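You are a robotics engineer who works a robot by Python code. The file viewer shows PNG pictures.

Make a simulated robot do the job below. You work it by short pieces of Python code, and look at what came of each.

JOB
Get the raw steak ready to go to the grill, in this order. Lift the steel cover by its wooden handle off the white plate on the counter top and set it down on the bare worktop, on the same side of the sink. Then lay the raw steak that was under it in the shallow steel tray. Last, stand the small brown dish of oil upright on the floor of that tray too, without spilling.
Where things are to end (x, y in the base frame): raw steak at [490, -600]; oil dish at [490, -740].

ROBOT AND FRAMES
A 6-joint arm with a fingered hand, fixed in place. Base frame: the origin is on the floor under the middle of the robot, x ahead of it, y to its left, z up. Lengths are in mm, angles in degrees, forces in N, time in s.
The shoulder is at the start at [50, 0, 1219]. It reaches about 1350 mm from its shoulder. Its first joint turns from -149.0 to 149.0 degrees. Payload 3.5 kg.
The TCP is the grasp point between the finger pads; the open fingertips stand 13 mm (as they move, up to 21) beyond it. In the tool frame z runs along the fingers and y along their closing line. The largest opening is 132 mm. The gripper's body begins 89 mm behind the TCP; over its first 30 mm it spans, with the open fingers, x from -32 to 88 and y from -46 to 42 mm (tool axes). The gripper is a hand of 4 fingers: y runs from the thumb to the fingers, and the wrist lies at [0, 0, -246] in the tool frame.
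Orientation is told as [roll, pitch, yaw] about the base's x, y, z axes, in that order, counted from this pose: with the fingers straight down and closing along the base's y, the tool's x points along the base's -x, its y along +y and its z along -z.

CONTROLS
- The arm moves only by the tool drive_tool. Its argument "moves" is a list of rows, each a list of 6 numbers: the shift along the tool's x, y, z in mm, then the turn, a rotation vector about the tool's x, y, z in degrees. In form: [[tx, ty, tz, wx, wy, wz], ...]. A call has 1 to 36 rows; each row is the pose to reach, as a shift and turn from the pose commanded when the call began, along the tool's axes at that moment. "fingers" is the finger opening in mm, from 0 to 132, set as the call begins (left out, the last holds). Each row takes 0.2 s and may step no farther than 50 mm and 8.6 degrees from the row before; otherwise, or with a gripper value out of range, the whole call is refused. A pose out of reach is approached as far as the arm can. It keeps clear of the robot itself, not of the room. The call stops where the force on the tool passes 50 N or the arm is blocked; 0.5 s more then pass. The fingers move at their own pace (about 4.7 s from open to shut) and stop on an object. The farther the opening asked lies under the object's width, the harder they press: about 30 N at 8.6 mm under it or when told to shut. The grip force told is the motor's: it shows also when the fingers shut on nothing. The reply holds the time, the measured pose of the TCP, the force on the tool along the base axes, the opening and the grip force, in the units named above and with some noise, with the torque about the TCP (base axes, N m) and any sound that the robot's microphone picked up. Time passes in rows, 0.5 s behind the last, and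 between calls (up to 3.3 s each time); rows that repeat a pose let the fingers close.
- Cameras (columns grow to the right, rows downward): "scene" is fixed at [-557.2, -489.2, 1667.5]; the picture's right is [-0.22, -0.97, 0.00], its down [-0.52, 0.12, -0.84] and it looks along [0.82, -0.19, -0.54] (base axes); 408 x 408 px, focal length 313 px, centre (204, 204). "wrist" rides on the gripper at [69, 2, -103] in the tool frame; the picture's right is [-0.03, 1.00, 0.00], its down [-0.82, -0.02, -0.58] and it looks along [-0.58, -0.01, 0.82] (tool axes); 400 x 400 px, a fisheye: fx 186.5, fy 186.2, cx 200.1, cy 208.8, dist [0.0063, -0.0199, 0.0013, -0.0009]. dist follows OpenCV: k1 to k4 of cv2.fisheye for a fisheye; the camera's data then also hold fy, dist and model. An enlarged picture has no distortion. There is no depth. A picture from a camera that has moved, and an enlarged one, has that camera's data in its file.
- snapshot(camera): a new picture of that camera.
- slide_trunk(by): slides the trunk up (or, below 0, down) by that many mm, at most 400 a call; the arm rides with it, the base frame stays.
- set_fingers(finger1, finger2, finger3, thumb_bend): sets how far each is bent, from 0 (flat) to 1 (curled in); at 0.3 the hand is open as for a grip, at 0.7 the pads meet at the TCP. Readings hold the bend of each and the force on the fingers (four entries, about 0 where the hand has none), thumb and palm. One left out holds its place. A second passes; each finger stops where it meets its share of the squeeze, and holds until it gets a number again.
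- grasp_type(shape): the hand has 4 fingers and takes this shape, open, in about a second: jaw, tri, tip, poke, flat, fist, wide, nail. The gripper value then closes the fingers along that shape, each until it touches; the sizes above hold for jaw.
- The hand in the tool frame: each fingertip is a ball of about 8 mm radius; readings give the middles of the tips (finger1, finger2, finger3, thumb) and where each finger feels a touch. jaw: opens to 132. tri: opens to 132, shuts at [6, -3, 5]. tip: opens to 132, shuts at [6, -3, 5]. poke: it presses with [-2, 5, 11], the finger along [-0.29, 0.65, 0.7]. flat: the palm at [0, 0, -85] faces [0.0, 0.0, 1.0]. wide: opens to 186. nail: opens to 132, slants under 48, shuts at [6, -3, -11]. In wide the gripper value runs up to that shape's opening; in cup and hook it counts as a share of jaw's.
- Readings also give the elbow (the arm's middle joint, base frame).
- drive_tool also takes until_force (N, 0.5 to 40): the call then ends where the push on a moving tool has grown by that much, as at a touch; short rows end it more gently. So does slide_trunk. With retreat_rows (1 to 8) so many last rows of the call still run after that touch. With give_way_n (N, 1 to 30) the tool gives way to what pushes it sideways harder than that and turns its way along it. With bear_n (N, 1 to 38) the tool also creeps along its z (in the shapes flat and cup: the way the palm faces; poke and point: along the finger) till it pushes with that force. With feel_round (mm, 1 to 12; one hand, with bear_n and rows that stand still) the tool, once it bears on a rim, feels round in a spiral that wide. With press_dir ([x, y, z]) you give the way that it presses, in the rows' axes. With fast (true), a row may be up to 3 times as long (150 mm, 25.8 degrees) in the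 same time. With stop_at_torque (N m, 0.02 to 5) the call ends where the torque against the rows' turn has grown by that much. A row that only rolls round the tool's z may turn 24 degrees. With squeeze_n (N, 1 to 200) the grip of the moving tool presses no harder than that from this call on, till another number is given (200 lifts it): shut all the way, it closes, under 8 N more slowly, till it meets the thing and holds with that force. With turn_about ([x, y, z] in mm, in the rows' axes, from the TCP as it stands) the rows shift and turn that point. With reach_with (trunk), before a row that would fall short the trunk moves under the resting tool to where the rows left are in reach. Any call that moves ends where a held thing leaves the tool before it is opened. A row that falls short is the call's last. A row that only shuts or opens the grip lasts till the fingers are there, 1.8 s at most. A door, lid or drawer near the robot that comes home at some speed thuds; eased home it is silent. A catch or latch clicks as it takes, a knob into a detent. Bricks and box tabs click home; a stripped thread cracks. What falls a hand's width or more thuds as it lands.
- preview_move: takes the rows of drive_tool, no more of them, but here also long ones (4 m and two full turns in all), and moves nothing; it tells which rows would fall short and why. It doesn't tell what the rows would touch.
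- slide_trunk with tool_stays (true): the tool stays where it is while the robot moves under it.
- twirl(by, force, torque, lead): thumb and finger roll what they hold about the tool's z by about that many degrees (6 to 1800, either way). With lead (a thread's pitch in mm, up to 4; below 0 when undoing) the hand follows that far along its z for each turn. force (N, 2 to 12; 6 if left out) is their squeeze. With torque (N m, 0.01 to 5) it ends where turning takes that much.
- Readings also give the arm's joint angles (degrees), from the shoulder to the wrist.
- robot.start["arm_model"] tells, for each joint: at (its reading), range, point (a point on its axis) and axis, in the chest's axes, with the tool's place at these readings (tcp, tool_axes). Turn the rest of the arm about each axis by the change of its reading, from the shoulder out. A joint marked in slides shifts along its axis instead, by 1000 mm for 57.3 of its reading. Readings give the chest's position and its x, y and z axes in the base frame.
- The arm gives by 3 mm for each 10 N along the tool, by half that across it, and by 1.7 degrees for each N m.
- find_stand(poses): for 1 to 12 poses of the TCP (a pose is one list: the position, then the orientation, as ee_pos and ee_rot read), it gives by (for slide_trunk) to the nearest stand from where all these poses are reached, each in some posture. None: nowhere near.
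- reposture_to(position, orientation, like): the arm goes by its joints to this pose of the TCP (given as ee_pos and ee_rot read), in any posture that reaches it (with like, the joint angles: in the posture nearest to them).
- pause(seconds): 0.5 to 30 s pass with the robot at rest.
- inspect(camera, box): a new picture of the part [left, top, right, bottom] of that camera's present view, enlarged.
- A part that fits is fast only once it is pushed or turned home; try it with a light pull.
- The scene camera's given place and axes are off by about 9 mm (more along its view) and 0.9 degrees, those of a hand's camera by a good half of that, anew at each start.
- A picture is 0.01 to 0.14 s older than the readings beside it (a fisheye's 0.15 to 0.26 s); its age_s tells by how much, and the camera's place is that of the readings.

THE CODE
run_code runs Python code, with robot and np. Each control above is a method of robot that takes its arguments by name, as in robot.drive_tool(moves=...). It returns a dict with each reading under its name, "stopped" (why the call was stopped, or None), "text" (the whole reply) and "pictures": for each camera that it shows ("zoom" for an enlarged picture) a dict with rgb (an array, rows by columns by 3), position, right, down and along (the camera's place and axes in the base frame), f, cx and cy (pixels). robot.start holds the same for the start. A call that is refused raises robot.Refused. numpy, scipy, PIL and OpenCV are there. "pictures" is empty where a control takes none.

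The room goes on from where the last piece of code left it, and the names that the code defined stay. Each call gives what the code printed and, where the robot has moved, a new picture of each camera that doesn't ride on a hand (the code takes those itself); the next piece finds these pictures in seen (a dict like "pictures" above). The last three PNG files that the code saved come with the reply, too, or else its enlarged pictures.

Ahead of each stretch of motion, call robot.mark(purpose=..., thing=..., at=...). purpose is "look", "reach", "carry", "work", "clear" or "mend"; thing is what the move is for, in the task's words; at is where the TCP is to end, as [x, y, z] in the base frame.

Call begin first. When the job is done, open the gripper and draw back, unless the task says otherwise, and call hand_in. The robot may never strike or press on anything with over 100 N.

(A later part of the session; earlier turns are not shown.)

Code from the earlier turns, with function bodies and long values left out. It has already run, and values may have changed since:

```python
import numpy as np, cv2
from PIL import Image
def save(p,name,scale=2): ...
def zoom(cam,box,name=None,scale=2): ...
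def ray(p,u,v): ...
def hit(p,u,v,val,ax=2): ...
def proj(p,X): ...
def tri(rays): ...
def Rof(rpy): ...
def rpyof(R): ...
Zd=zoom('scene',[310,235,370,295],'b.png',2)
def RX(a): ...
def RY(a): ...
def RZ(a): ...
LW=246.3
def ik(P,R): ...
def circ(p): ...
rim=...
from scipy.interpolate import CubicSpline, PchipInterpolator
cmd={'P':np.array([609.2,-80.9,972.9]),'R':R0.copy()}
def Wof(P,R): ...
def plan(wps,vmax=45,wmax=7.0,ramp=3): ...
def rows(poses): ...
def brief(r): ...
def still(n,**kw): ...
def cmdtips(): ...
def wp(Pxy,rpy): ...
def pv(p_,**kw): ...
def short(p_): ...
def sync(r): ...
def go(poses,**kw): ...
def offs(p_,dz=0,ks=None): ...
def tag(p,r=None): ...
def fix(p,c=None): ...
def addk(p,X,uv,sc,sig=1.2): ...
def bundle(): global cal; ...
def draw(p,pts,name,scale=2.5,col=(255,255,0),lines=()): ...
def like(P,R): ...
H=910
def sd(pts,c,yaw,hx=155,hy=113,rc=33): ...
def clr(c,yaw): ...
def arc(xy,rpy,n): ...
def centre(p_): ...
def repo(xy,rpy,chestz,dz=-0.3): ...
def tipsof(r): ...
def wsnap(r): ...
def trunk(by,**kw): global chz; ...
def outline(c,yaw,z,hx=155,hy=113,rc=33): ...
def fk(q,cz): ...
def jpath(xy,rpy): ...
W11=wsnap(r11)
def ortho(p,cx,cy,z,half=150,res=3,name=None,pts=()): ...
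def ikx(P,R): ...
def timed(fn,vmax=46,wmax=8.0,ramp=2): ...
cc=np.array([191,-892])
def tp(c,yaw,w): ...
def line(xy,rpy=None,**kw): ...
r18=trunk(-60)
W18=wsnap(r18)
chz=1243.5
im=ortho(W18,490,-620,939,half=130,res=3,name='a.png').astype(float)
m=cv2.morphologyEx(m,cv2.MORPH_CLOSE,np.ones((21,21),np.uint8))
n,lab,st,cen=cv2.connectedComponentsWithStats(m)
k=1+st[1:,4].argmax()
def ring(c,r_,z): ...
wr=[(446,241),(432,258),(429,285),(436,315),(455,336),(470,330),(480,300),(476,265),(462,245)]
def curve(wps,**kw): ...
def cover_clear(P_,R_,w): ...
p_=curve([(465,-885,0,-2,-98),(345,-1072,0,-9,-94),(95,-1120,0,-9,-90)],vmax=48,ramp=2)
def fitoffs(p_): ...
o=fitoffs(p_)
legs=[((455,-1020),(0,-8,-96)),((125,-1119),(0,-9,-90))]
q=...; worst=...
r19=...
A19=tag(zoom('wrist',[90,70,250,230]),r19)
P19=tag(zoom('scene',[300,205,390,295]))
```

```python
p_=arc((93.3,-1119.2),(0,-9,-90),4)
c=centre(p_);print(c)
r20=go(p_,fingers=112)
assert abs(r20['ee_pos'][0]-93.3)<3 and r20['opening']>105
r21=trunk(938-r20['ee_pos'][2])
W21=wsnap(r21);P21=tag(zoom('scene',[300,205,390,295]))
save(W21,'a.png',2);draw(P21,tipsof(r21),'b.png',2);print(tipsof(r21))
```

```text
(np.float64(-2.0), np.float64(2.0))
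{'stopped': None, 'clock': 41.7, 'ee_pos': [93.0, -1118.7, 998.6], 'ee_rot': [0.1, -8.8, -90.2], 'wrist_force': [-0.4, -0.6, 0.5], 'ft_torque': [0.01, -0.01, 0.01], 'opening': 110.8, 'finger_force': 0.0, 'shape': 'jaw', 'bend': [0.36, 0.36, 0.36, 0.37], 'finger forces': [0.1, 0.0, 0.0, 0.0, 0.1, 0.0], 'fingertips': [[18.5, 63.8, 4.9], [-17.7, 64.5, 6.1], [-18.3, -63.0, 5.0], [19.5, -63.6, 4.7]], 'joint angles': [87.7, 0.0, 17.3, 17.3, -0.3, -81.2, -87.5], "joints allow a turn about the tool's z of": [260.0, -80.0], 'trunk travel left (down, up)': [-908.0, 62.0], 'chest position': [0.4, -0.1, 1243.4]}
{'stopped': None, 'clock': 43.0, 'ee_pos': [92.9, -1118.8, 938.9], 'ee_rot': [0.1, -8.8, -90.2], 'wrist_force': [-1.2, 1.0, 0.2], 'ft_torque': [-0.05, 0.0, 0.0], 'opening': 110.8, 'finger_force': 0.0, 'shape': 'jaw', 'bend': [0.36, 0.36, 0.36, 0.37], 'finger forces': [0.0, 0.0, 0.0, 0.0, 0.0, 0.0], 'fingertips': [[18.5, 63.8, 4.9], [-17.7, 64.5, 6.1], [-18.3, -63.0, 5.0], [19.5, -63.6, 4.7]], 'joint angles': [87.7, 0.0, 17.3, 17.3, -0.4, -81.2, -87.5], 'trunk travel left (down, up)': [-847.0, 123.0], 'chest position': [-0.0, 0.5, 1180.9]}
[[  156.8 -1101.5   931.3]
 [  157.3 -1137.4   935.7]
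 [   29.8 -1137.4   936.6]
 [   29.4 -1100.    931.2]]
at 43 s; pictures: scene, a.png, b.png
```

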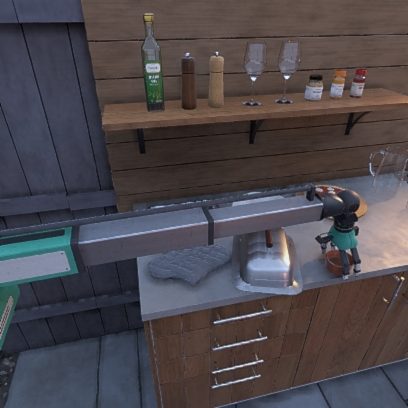

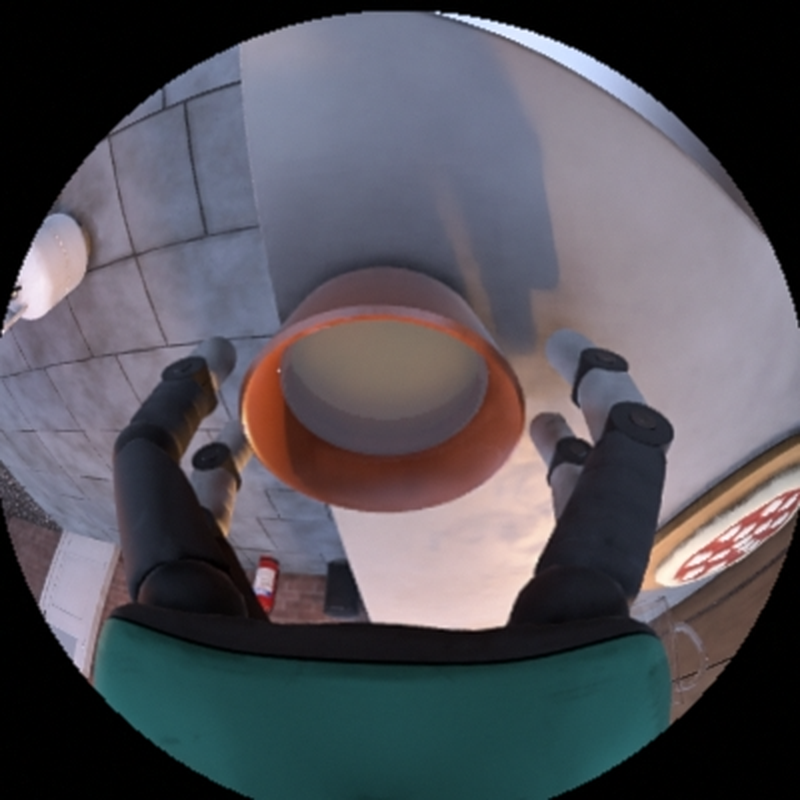

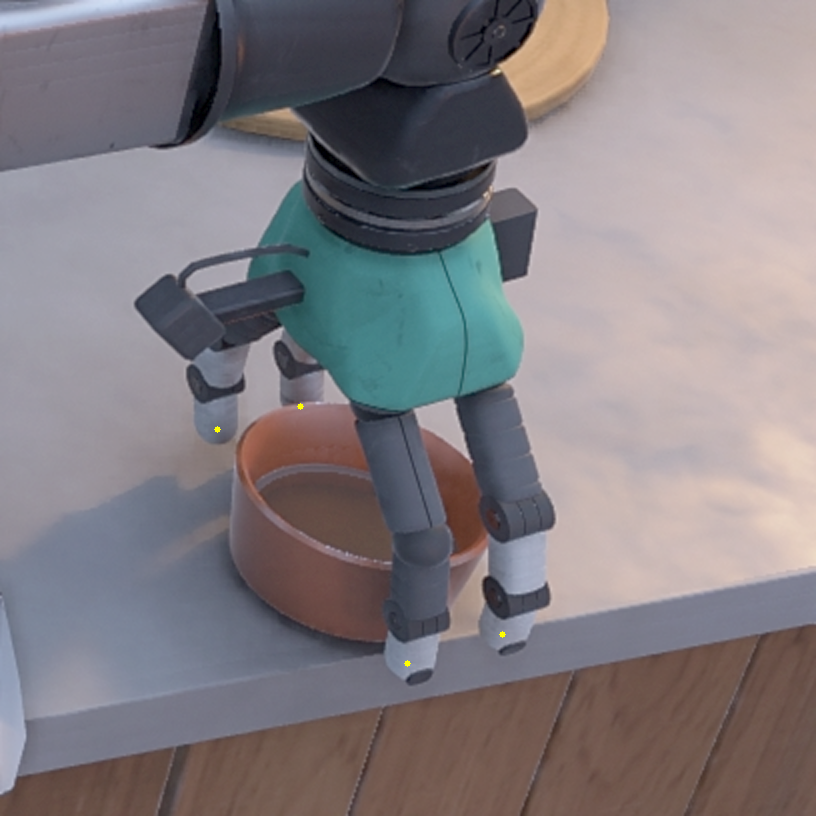

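```python
r22=still(1,fingers=0,squeeze_n=7.8)
W22=wsnap(r22);P22=tag(zoom('scene',[300,205,390,295]))
save(W22,'a.png',2);draw(P22,tipsof(r22),'b.png',2,lines=[ring((94.9,-1120.1),46,954)]);print(tipsof(r22))
```

```text
{'stopped': None, 'clock': 45.9, 'ee_pos': [92.9, -1119.0, 938.7], 'ee_rot': [0.1, -8.8, -90.2], 'wrist_force': [0.1, -0.4, 0.0], 'mean force': [-0.14, 0.03, 0.09], 'ft_torque': [-0.01, -0.02, 0.02], 'opening': 73.3, 'finger_force': 7.5, 'shape': 'jaw', 'bend': [0.49, 0.5, 0.48, 0.48], 'finger forces': [7.4, 6.9, 6.3, 0.1, 7.3, 0.0], 'fingertips': [[18.2, 43.1, 5.0], [-17.7, 41.6, 5.1], [-18.0, -45.5, 5.5], [18.8, -47.4, 4.7]], 'touch': [[16.2, 37.7, 5.1], [-16.8, 37.0, 4.1], [-17.4, -38.3, 4.6], [14.4, -41.7, 4.1]], 'joint angles': [87.7, 0.0, 17.3, 17.3, -0.4, -81.2, -87.5], "joints allow a turn about the tool's z of": [260.0, -80.0], 'trunk travel left (down, up)': [-847.0, 123.0], 'chest position': [-0.0, 0.2, 1180.9]}
[[  136.1 -1101.9   931. ]
 [  134.4 -1137.4   936.4]
 [   47.3 -1137.5   935.9]
 [   45.6 -1101.    931.1]]
at 46 s; pictures: scene, a.png, b.png
```

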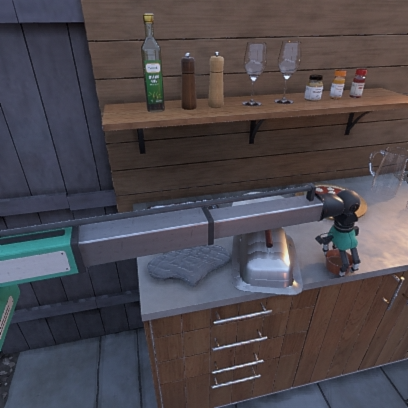

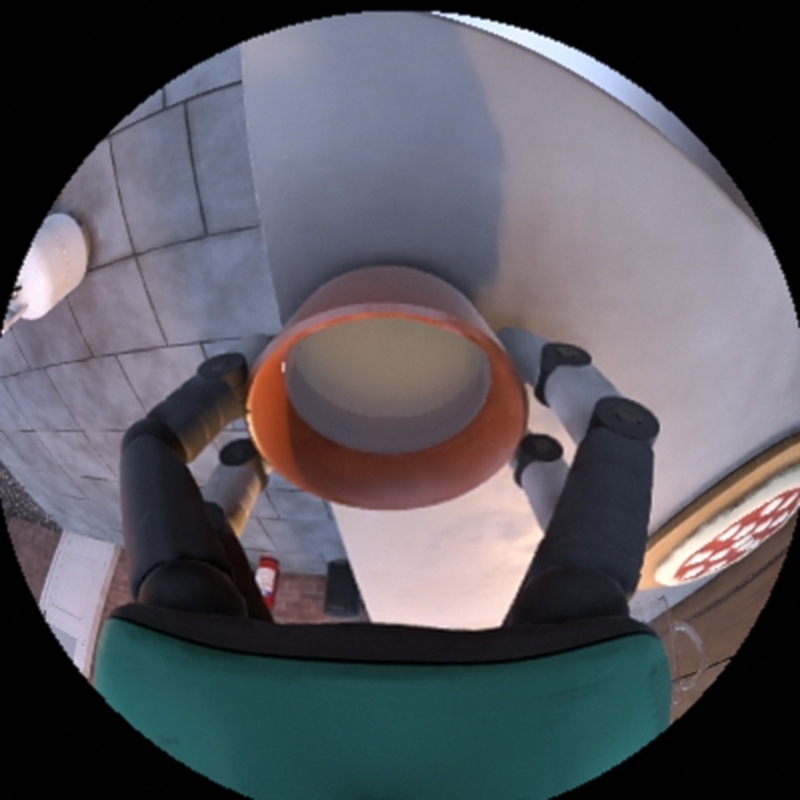

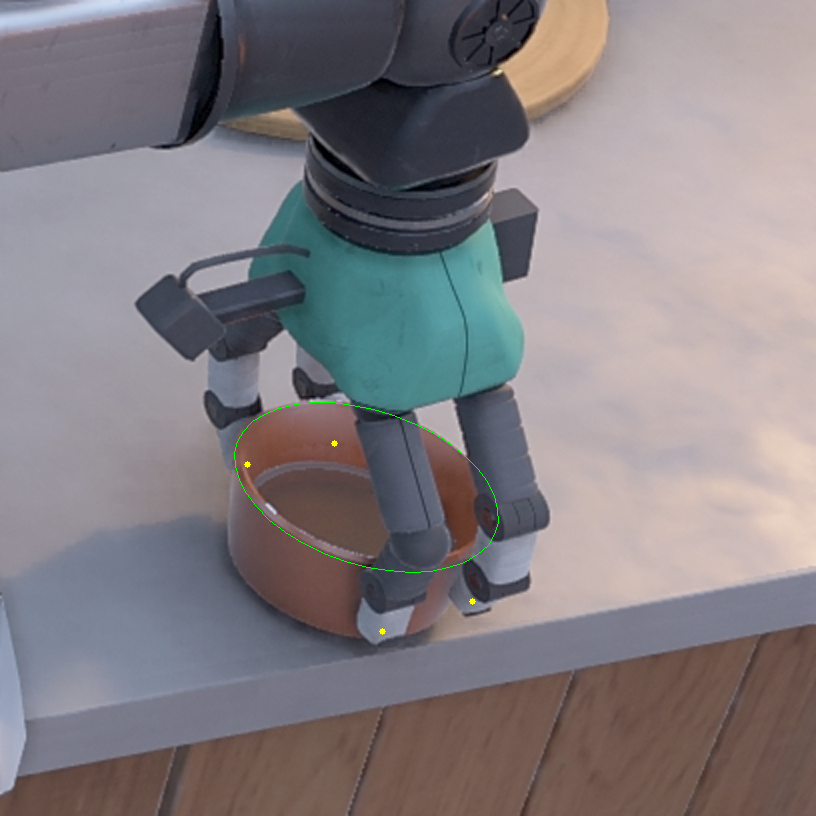

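```python
robot.mark(purpose='carry',thing='small brown dish of oil',at=[490,-740,941])
r23=trunk(58)
W23=wsnap(r23);P23=tag(zoom('scene',[300,195,390,285]))
e=np.array(r23['ee_pos'])-r22['ee_pos']
Image.fromarray(np.hstack([W22['rgb'],W23['rgb']])).resize((1600,800),Image.LANCZOS).save('a.png');draw(P23,tipsof(r23),'b.png',2,lines=[ring((96+e[0],-1120.1+e[1]),46,954+e[2])])
p_=curve([(335,-1077,0,-9,-80),(455,-925,0,-9,-84),(490,-739.5,0,-9,-90)],vmax=27,ramp=3)
print(len(p_))
for P_,R_ in p_: print(P_,rpyof(R_),ik(P_,R_)['rad'],cover_clear(P_,R_,50),round(sd(P_[:2],cc,-19,128,86,30)[0]-46))
print(centre(p_))
```

```text
{'stopped': None, 'clock': 47.1, 'ee_pos': [94.3, -1119.4, 996.7], 'ee_rot': [0.1, -8.8, -90.2], 'wrist_force': [-0.2, 0.1, -1.2], 'ft_torque': [0.01, 0.03, -0.04], 'opening': 73.4, 'finger_force': 8.2, 'shape': 'jaw', 'bend': [0.49, 0.5, 0.48, 0.47], 'finger forces': [6.8, 7.1, 6.2, 0.1, 7.0, 0.0], 'fingertips': [[18.2, 43.1, 5.0], [-17.7, 41.6, 5.1], [-18.0, -45.5, 5.5], [18.8, -47.4, 4.7]], 'touch': [[16.1, 37.7, 5.1], [-16.3, 36.8, 4.9], [-16.5, -38.9, 4.0], [15.8, -42.2, 2.7]], 'joint angles': [87.7, 0.0, 17.3, 17.3, -0.4, -81.2, -87.5], 'trunk travel left (down, up)': [-905.0, 65.0], 'chest position': [0.5, -0.5, 1241.3]}
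27
[   99.9 -1119.2   997.7] [  0.   -9.  -89.5] 1082 118.0 112
[  113.1 -1119.1   997.7] [  0.   -9.  -88.6] 1082 113.0 108
[  133.  -1118.9   997.7] [  0.   -9.  -87.4] 1083 105.0 101
[  159.4 -1118.2   997.7] [  0.   -9.  -85.8] 1085 95.0 92
[  185.8 -1116.8   997.7] [  0.   -9.  -84.3] 1087 84.0 82
[  212.2 -1114.5   997.7] [  0.   -9.  -83.1] 1088 77.0 71
[  238.4 -1110.8   997.7] [  0.  -9. -82.] 1088 74.0 61
[  264.3 -1105.5   997.7] [  0.   -9.  -81.1] 1088 76.0 53
[  289.7 -1098.    997.7] [ -0.   -9.  -80.5] 1085 78.0 48
[  314.2 -1088.1   997.7] [  0.   -9.  -80.1] 1081 65.0 45
[  337.4 -1075.5   997.7] [  0.  -9. -80.] 1075 55.0 46
[  359.  -1060.2   997.7] [  0.   -9.  -80.2] 1066 48.0 49
[  378.8 -1042.7   997.7] [  0.   -9.  -80.5] 1055 46.0 55
[  396.8 -1023.4   997.7] [  0.  -9. -81.] 1043 50.0 63
[  413.1 -1002.5   997.7] [ -0.   -9.  -81.7] 1029 58.0 72
[ 427.7 -980.4  997.7] [  0.   -9.  -82.4] 1013 64.0 79
[ 440.5 -957.3  997.7] [  0.   -9.  -83.1] 997 69.0 83
[ 451.6 -933.3  997.7] [  0.   -9.  -83.8] 979 71.0 86
[ 461.  -908.6  997.7] [  0.   -9.  -84.4] 961 73.0 87
[ 468.5 -883.2  997.7] [  0.   -9.  -85.2] 941 77.0 91
[ 474.6 -857.5  997.7] [  0.   -9.  -85.9] 921 86.0 97
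[ 479.4 -831.5  997.7] [  0.   -9.  -86.8] 901 92.0 106
[ 483.1 -805.3  997.7] [  0.   -9.  -87.6] 880 102.0 117
[ 486.2 -779.   997.7] [  0.   -9.  -88.6] 859 115.0 130
[ 488.1 -759.3  997.7] [ -0.   -9.  -89.3] 843 127.0 141
[ 489.4 -746.1  997.7] [ -0.   -9.  -89.8] 833 136.0 149
[ 490.  -739.5  997.7] [  0.  -9. -90.] 828 140.0 153
(np.float64(-1.0), np.float64(-0.5))
at 47 s; pictures: scene, a.png, b.png
```

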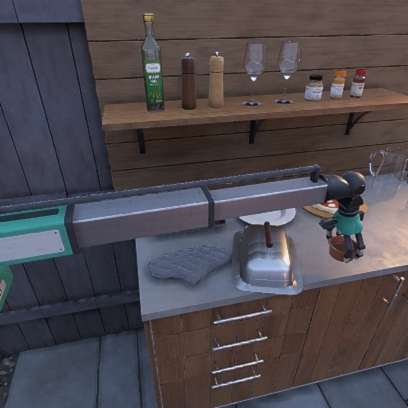

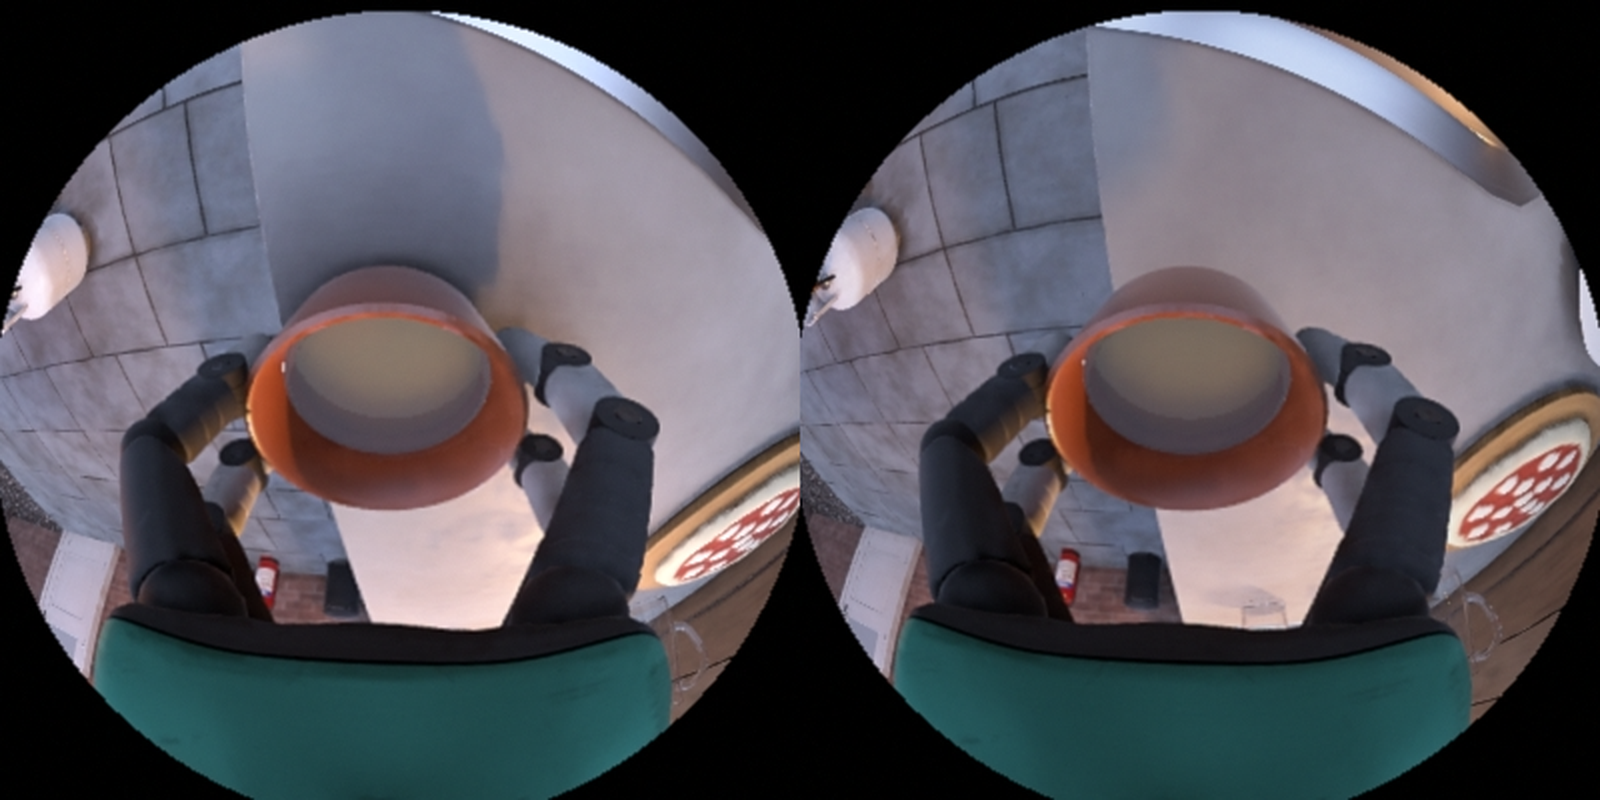

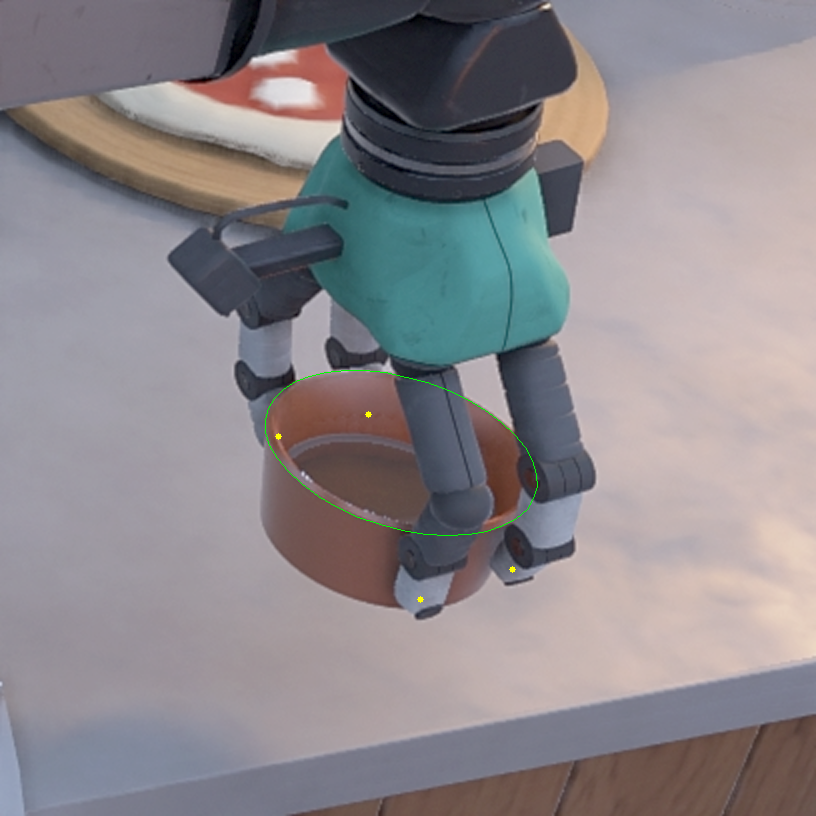

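```python
p_=curve([(330,-1074,0,-9,-90),(452,-925,0,-9,-90),(490,-739.5,0,-9,-90)],vmax=24,ramp=3)
print(len(p_),max(ik(*q)['rad'] for q in p_),min(cover_clear(*q,50) for q in p_),centre(p_),centre([(cmd['P'],cmd['R'])]*4))
r24=go(p_)
W24=wsnap(r24);P24=tag(zoom('scene',[135,150,235,250]))
save(W24,'a.png',2);e=r24['ee_pos'];draw(P24,tipsof(r24),'b.png',2,lines=[ring(e,46,e[2]+15),ring(e,40,913)])
```

```text
30 1085 36.0 (np.float64(-1.0), np.float64(-0.5)) (np.float64(-2.5), np.float64(2.5))
{'stopped': None, 'clock': 50.5, 'ee_pos': [394.0, -1019.1, 997.4], 'ee_rot': [-0.1, -8.8, -90.2], 'wrist_force': [0.1, 0.5, -1.9], 'ft_torque': [-0.03, 0.04, 0.02], 'opening': 73.3, 'finger_force': 7.2, 'shape': 'jaw', 'bend': [0.49, 0.5, 0.48, 0.47], 'finger forces': [6.8, 7.0, 6.1, 0.0, 7.1, 0.0], 'fingertips': [[18.2, 43.1, 5.0], [-17.7, 41.6, 5.1], [-18.0, -45.5, 5.5], [18.8, -47.4, 4.7]], 'touch': [[16.2, 38.0, 4.9], [-16.7, 37.2, 4.7], [-16.3, -39.4, 3.8], [16.7, -41.0, 2.8]], 'joint angles': [70.7, 0.0, 16.0, 16.0, -3.0, -81.7, -70.2], 'out of reach, approached as far as the arm can': "row 16 (row 16: the arm can't take that pose from this posture; short by 12.0 mm and 0.0 degrees)", "joints allow a turn about the tool's z of": [240.0, -100.0], 'trunk travel left (down, up)': [-905.0, 65.0], 'chest position': [-0.4, -0.4, 1242.3]}
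at 51 s; pictures: scene, a.png, b.png
```

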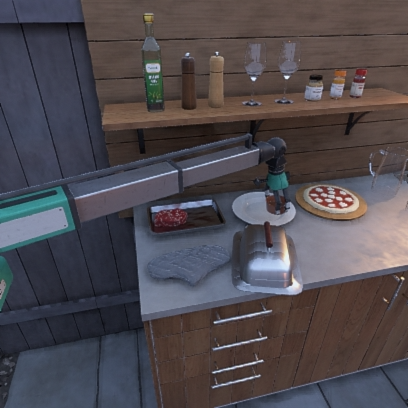

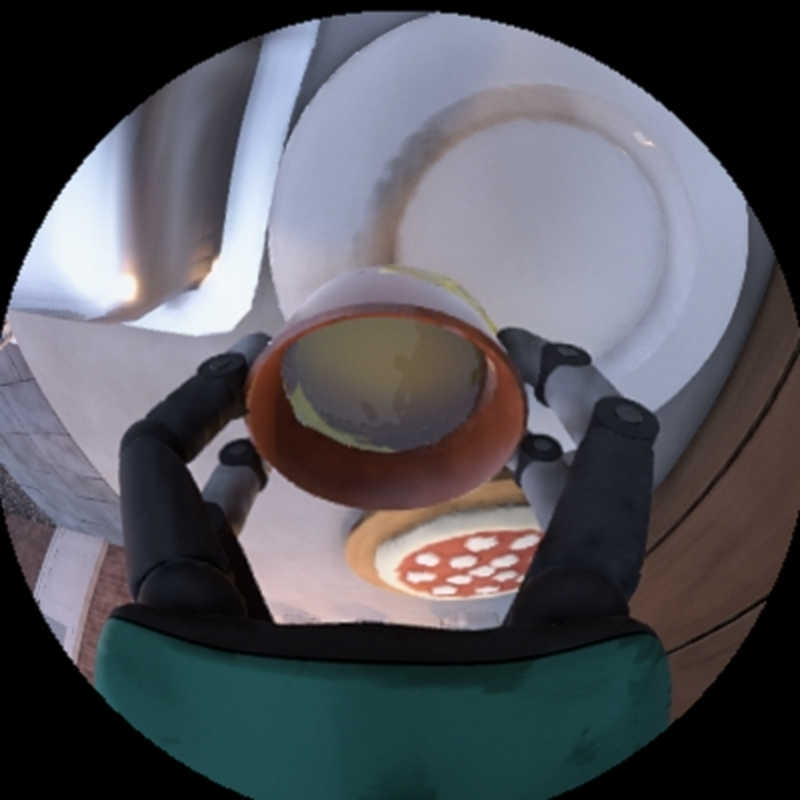

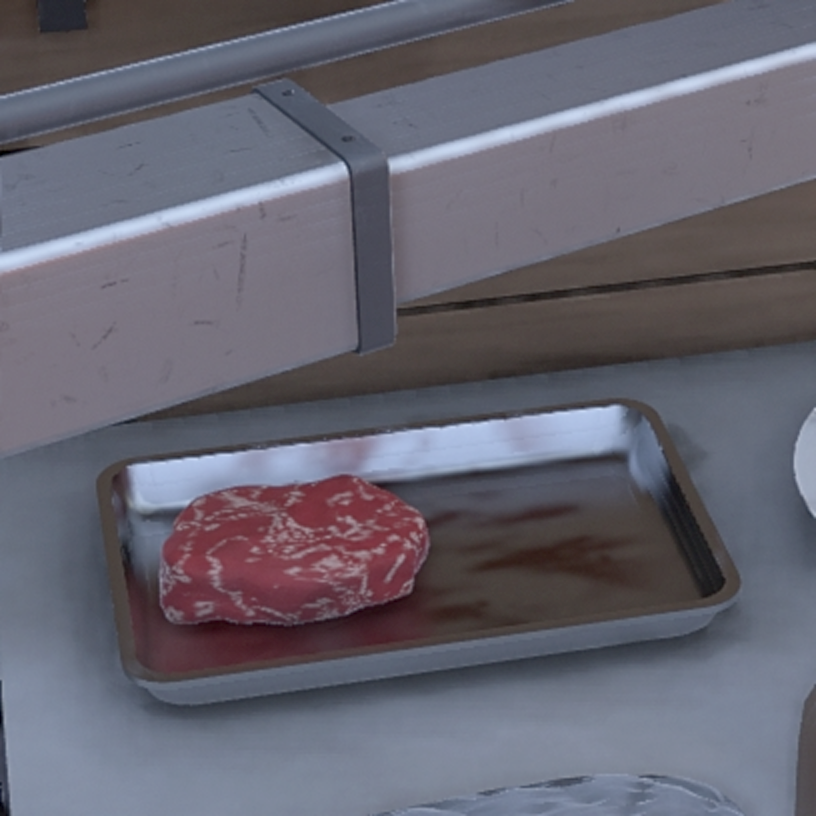

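```python
A24=tag(zoom('wrist',[110,100,280,270]),r24);save(A24,'a.png',2)
P24b=tag(zoom('scene',[228,170,308,250]));save(P24b,'b.png',2)
P24c=tag(zoom('scene',[275,200,375,300]));save(P24c,'c.png',2)
print(cmdtips(),tipsof(r24))
p_=curve([(455,-915,0,-8.9,-90.1),(490,-739.5,0,-8.9,-90.1)],vmax=28,ramp=3)
print(len(p_),min(cover_clear(*q,50) for q in p_),centre(p_));o=fitoffs(p_);print(o.T)
```

```text
every row is in reach
fingertips at the last pose, as now bent (base frame): [[436.0, -1003.0, 992.0], [435.0, -1039.0, 998.0], [348.0, -1039.0, 998.0], [346.0, -1002.0, 992.0]] [[  437.2 -1002.    989.6]
 [  435.5 -1037.5   995. ]
 [  348.4 -1037.6   994.8]
 [  346.7 -1001.1   990. ]]
14 46.0 (np.float64(-3.0), np.float64(-1.0))
[[-3.5 -4.  -4.  -4.5 -3.  -3.5 -3.5 -4.5 -4.  -4.  -4.  -4.5 -5.  -5.5]
 [ 1.   0.5  0.5  0.5  1.5  1.   1.   0.5  1.   0.5  0.5  0.  -0.5 -1. ]]
at 51 s; pictures: scene, a.png, b.png, c.png
```

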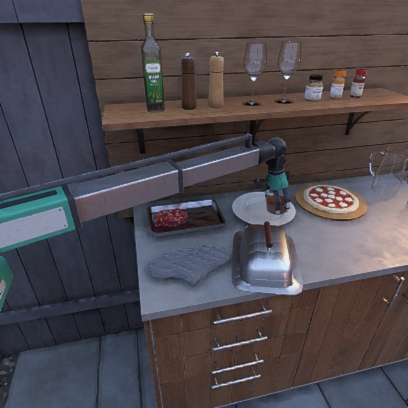

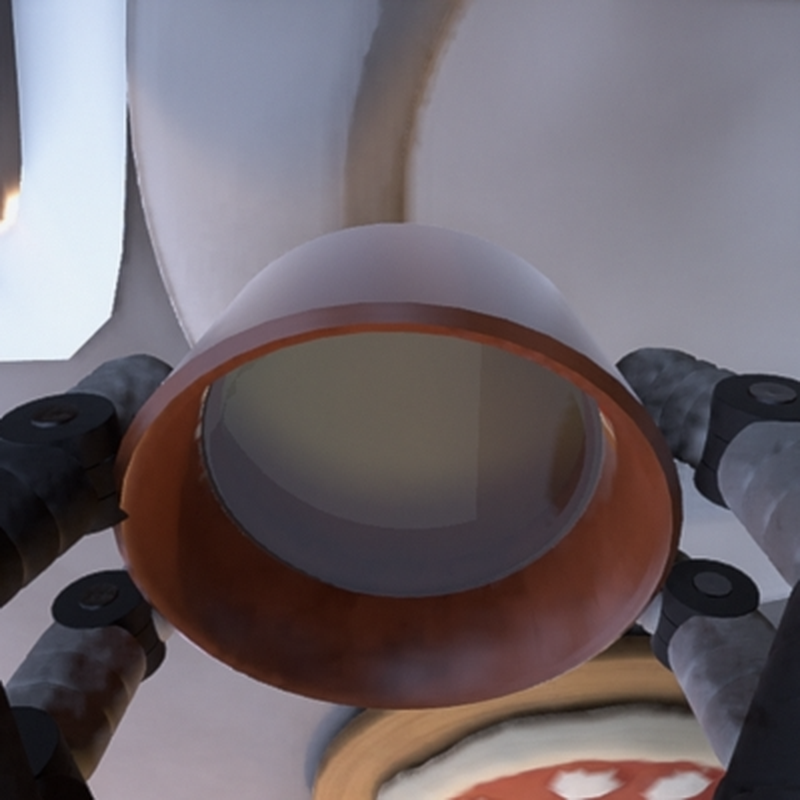

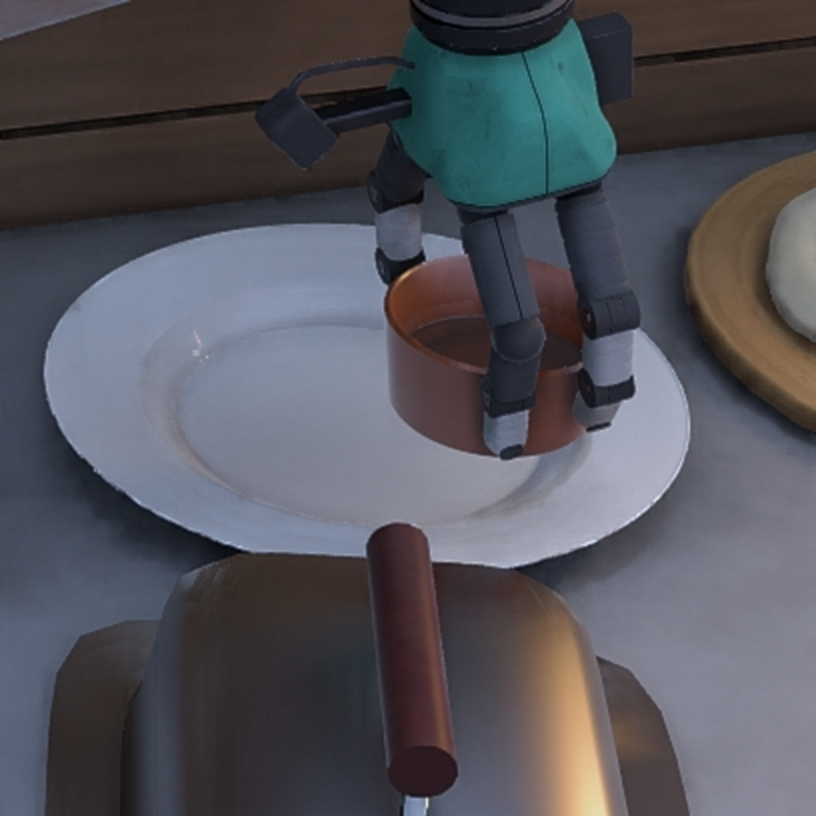

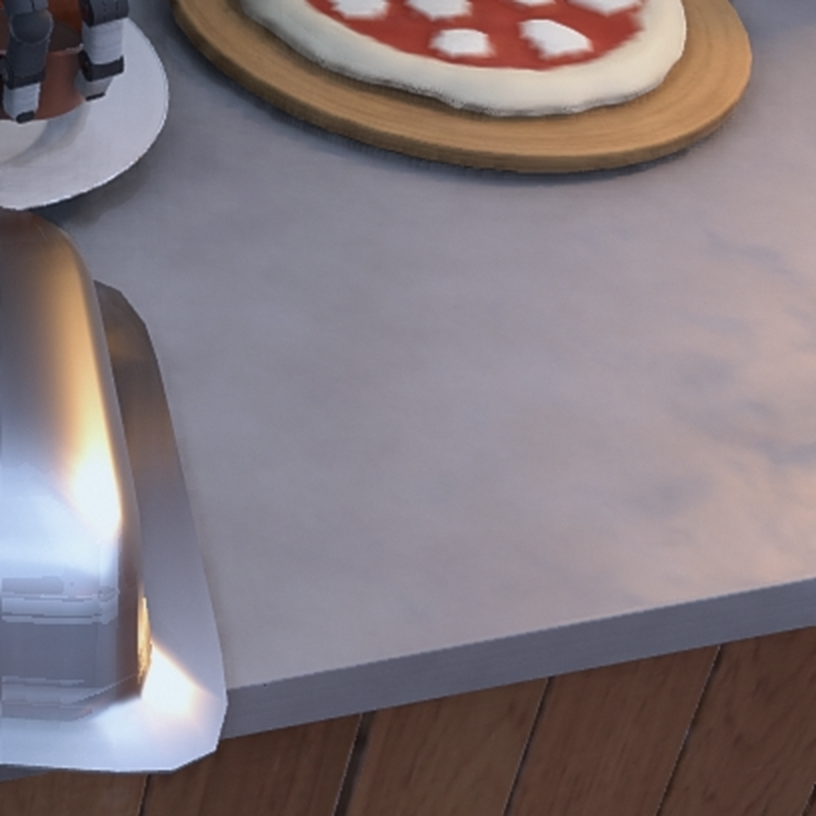

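```python
cmd['P']=np.array([393.1,-1020.3,999.8])
p_=curve([(455,-915,0,-8.8,-90.2),(490,-740,0,-8.8,-90.2)],vmax=28,ramp=3)
r25=go([(a+[0,0,-2],b) for a,b in p_])
W25=wsnap(r25);P25=tag(zoom('scene',[135,150,235,250]))
e=r25['ee_pos'];draw(W25,[],'a.png',2,lines=[ring(e,46,913)]);draw(P25,tipsof(r25),'b.png',2,lines=[ring(e,46,e[2]+15),ring(e,40,913)])
```

```text
{'stopped': None, 'clock': 53.1, 'ee_pos': [466.8, -877.4, 997.6], 'ee_rot': [0.0, -8.7, -90.2], 'wrist_force': [0.4, 0.0, -1.7], 'ft_torque': [0.02, 0.0, 0.01], 'opening': 73.4, 'finger_force': 7.8, 'shape': 'jaw', 'bend': [0.49, 0.49, 0.48, 0.47], 'finger forces': [6.9, 6.8, 6.5, 0.1, 7.4, 0.1], 'fingertips': [[18.2, 43.1, 5.0], [-17.7, 41.6, 5.1], [-18.0, -45.5, 5.5], [18.0, -47.2, 5.1]], 'touch': [[15.8, 38.2, 4.5], [-15.6, 37.3, 3.9], [-16.8, -39.3, 4.3], [14.9, -41.6, 3.8]], 'joint angles': [63.6, 0.0, 13.1, 13.1, -4.0, -82.1, -63.1], 'out of reach, approached as far as the arm can': "row 8 (row 8: the arm can't take that pose from this posture; short by 19.0 mm and 0.0 degrees)", "joints allow a turn about the tool's z of": [230.0, -100.0], 'trunk travel left (down, up)': [-905.0, 65.0], 'chest position': [-0.5, -0.6, 1242.3]}
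at 53 s; pictures: scene, a.png, b.png
```

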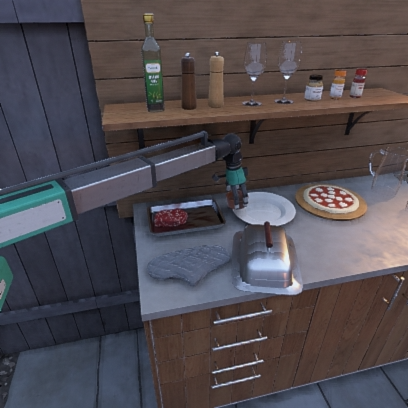

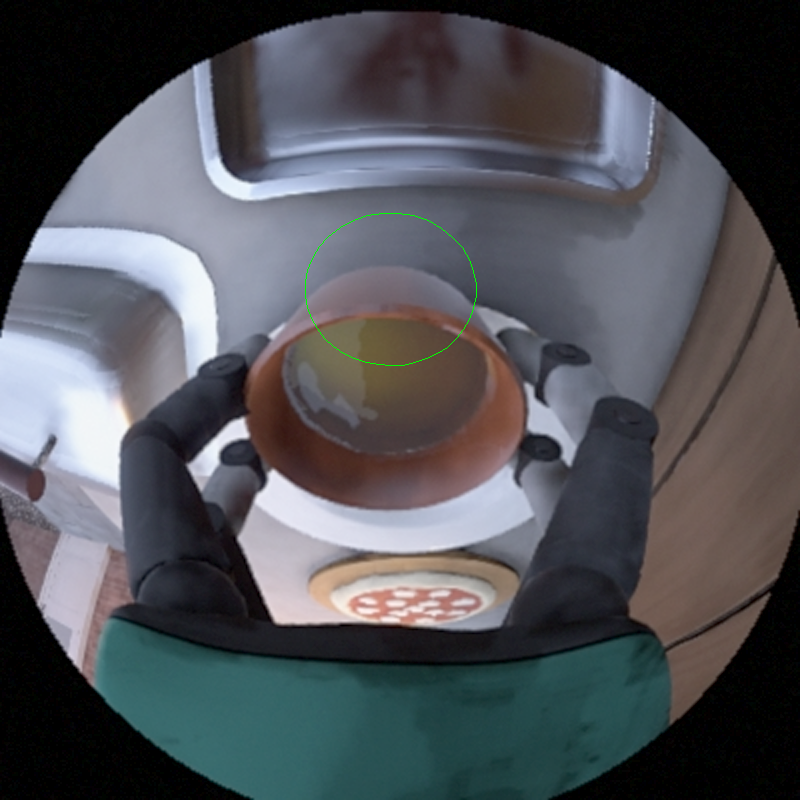

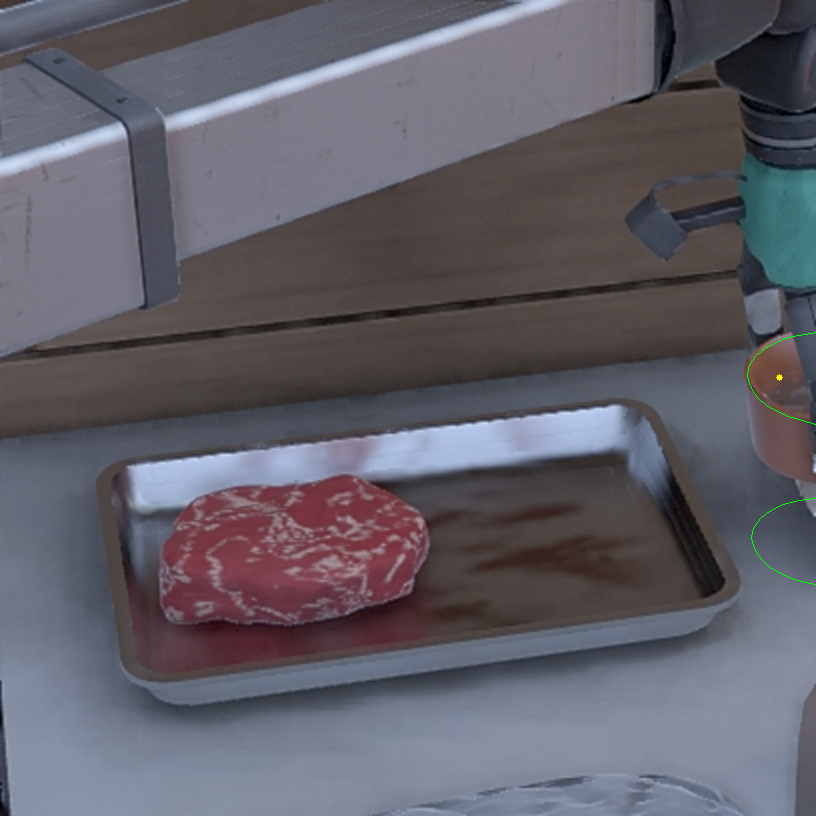

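```python
def resync(r):
    t=np.array(robot.preview_move(moves=[[0,0,0,0,0,0]])['fingertips at the last pose, as now bent (base frame)'])
    cmd['R']=Rof(r['ee_rot']);cmd['P']=np.array(r['ee_pos'])+(t-tipsof(r)).mean(0);print('cmd',cmd['P'])
resync(r25)
dz=np.mean(centre([(cmd['P'],cmd['R'])]*4))
p_=line((490,-740),vmax=22,ramp=2);print(dz,len(p_),centre(p_))
r26=go([(a+[0,0,dz],b) for a,b in p_])
W26=wsnap(r26);P26=tag(zoom('scene',[145,150,245,250]))
e=r26['ee_pos'];draw(W26,[],'a.png',2,lines=[ring(e,42,913)]);draw(P26,tipsof(r26),'b.png',2,lines=[ring(e,46,e[2]+15),ring(e,40,913)])
```

```text
cmd [ 466.3 -879.3  994.4]
1.0 9 (np.float64(2.0), np.float64(3.0))
{'stopped': None, 'clock': 54.5, 'ee_pos': [470.0, -847.1, 998.7], 'ee_rot': [0.0, -8.7, -90.2], 'wrist_force': [-0.8, -0.1, -2.4], 'ft_torque': [-0.03, -0.02, -0.04], 'opening': 73.4, 'finger_force': 8.1, 'shape': 'jaw', 'bend': [0.49, 0.49, 0.48, 0.47], 'finger forces': [6.8, 6.8, 6.6, 0.0, 7.4, 0.0], 'fingertips': [[18.2, 43.1, 5.0], [-17.7, 41.6, 5.1], [-18.0, -45.5, 5.5], [18.0, -47.2, 5.1]], 'touch': [[15.5, 37.8, 4.8], [-16.3, 36.7, 3.5], [-16.6, -39.0, 4.1], [15.0, -41.8, 3.8]], 'joint angles': [62.6, 0.0, 12.4, 12.4, -4.1, -82.2, -62.1], 'out of reach, approached as far as the arm can': "row 3 (row 3: the arm can't take that pose from this posture; short by 10.0 mm and 0.0 degrees)", "joints allow a turn about the tool's z of": [230.0, -110.0], 'trunk travel left (down, up)': [-905.0, 65.0], 'chest position': [-0.4, -0.2, 1242.3]}
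at 54 s; pictures: scene, a.png, b.png
```

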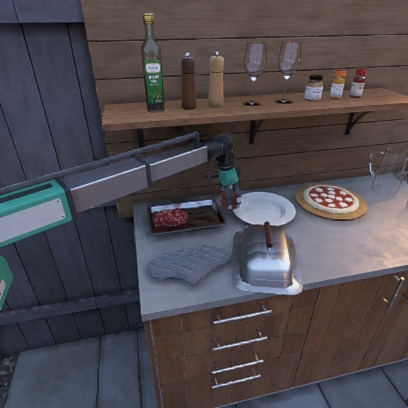

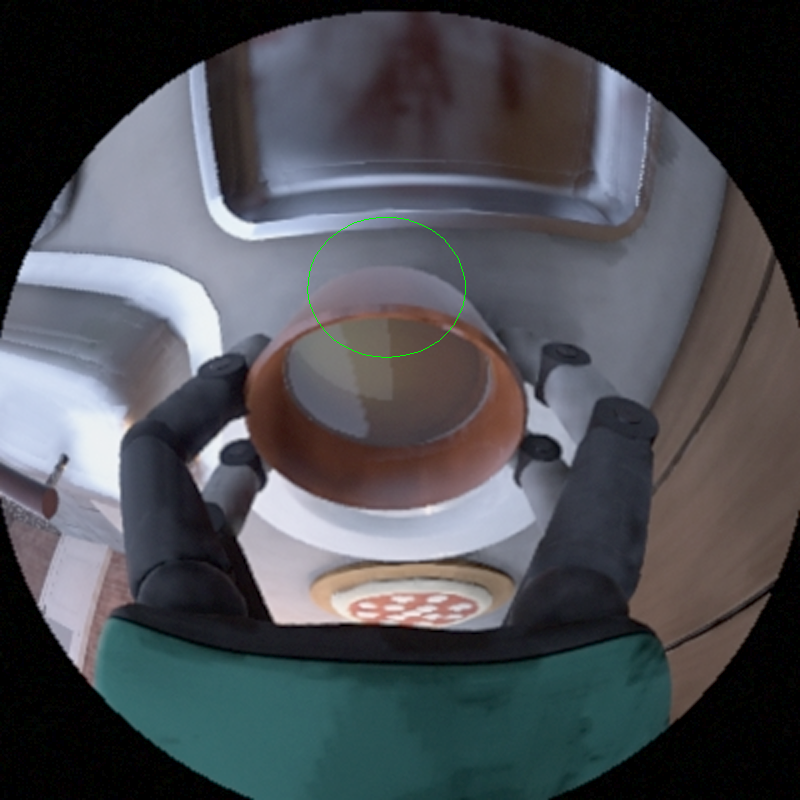

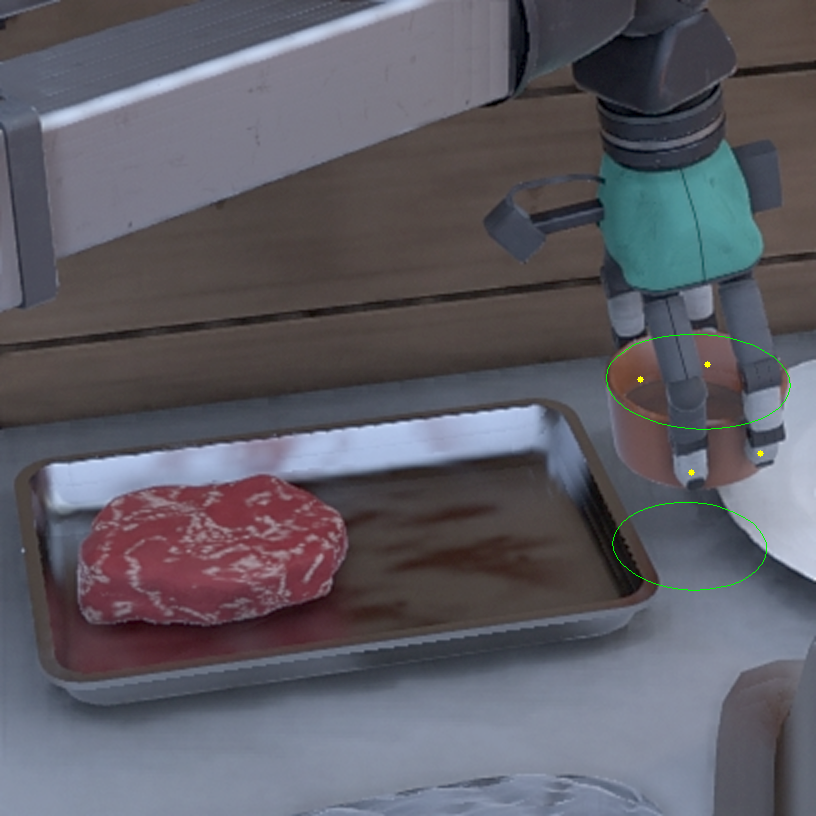

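```python
resync(r26)
p_=line((490,-740),vmax=24,ramp=2);c=centre(p_);print(len(p_),c);o=fitoffs(p_);print(o.T, 'model',r26['chest position'][2]+LW*cmd['R'][2,2]-cmd['P'][2])
```

```text
cmd [ 471.3 -848.8  998.1]
7 (np.float64(-1.5), np.float64(1.5))
[[-3.  -3.  -2.5 -2.5 -1.5 -1.5 -2. ]
 [ 1.5  1.5  2.   2.   3.   3.   2.5]] model 0.6995922122553111
at 54 s; pictures: scene
```

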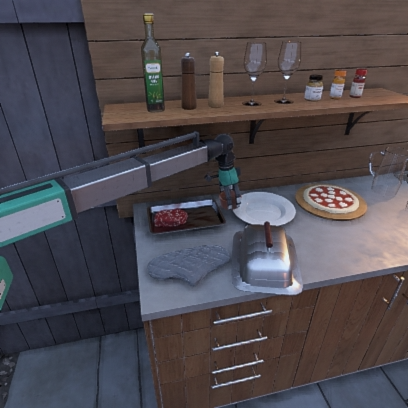

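```python
r27=go(p_)
W27=wsnap(r27);P27=tag(zoom('scene',[145,150,245,250]))
e=r27['ee_pos'];draw(W27,[],'a.png',2,lines=[ring(e,42,913)]);draw(P27,tipsof(r27),'b.png',2,lines=[ring(e,46,e[2]+15),ring(e,40,913)])
```

```text
{'stopped': None, 'clock': 56.4, 'ee_pos': [489.5, -740.5, 996.8], 'ee_rot': [0.0, -8.7, -90.2], 'wrist_force': [-0.5, -0.7, -1.0], 'ft_torque': [-0.02, -0.03, 0.01], 'opening': 73.4, 'finger_force': 7.9, 'shape': 'jaw', 'bend': [0.49, 0.49, 0.48, 0.47], 'finger forces': [6.9, 6.8, 6.5, 0.0, 7.3, 0.0], 'fingertips': [[18.2, 43.1, 5.0], [-17.7, 41.6, 5.1], [-18.0, -45.5, 5.5], [18.0, -47.2, 5.1]], 'touch': [[15.3, 38.3, 4.8], [-16.4, 37.0, 4.2], [-17.0, -39.4, 3.9], [14.6, -41.9, 4.4]], 'joint angles': [58.0, 0.0, 10.0, 10.0, -4.7, -82.6, -57.4], "joints allow a turn about the tool's z of": [230.0, -110.0], 'trunk travel left (down, up)': [-905.0, 65.0], 'chest position': [-0.4, -0.4, 1242.3]}
at 56 s; pictures: scene, a.png, b.png
```

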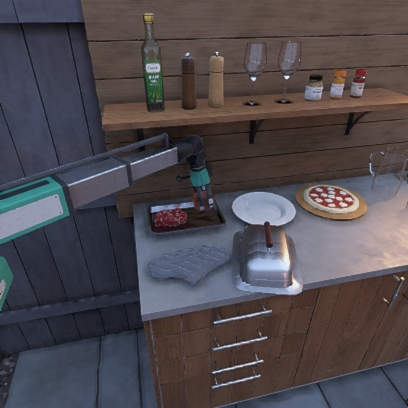

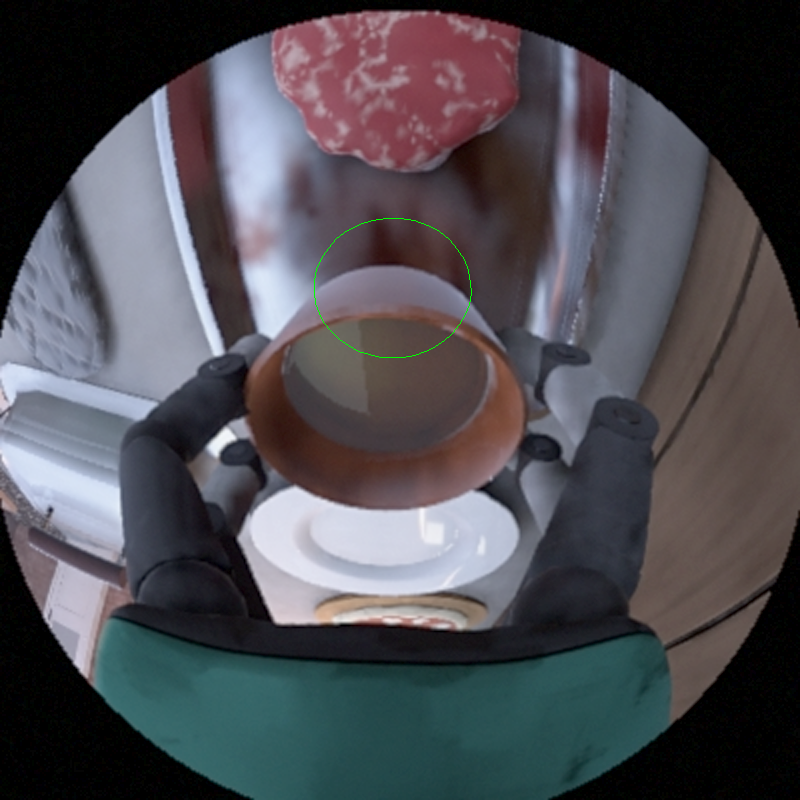

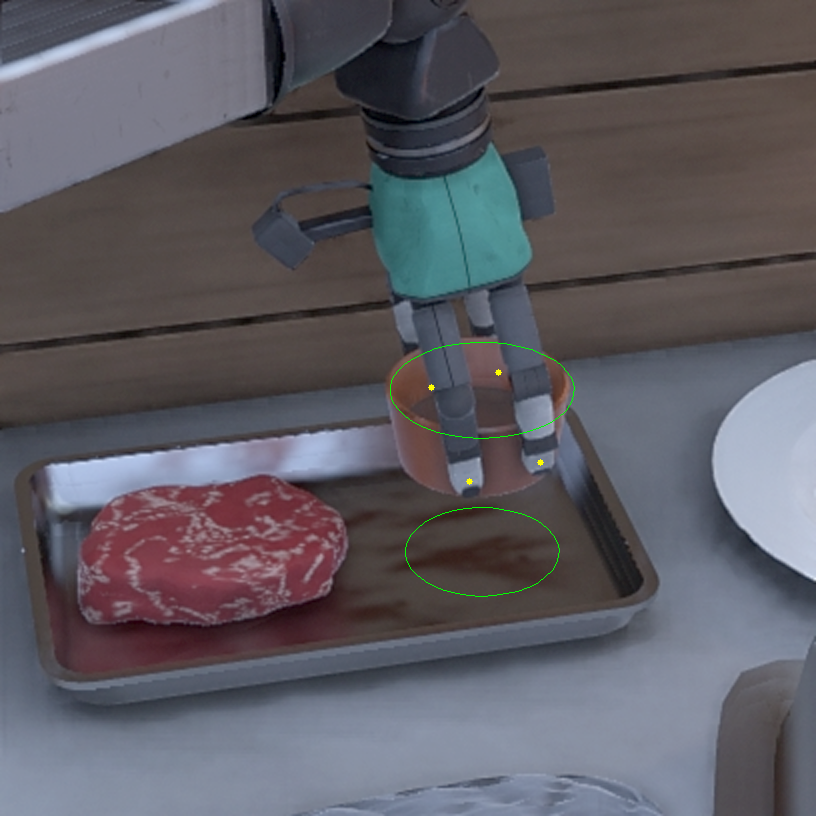

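```python
r28=trunk(-56.5,until_force=7)
W28=wsnap(r28);P28=tag(zoom('scene',[170,180,238,248]))
e=r28['ee_pos'];draw(W28,[],'a.png',2);draw(P28,tipsof(r28),'b.png',2)
```

```text
{'stopped': 'the force on the tool changed by as much as was asked; the commanded pose is now the measured one', 'clock': 60.9, 'ee_pos': [489.7, -739.9, 941.8], 'ee_rot': [0.1, -8.8, -90.2], 'wrist_force': [-0.9, 0.5, 2.9], 'ft_torque': [0.0, -0.06, -0.01], 'opening': 73.3, 'finger_force': 7.9, 'shape': 'jaw', 'bend': [0.49, 0.49, 0.48, 0.47], 'finger forces': [6.5, 6.8, 6.7, 0.0, 7.4, 0.0], 'fingertips': [[18.2, 43.1, 5.0], [-17.7, 41.6, 5.1], [-18.0, -45.5, 5.5], [18.0, -47.2, 5.1]], 'touch': [[15.9, 37.6, 5.1], [-15.9, 36.7, 3.7], [-17.0, -38.3, 4.7], [14.9, -42.1, 3.4]], 'joint angles': [58.0, 0.0, 10.0, 10.0, -4.6, -82.5, -57.5], 'trunk travel left (down, up)': [-850.0, 120.0], 'chest position': [0.9, 0.6, 1185.9]}
at 61 s; pictures: scene, a.png, b.png
```

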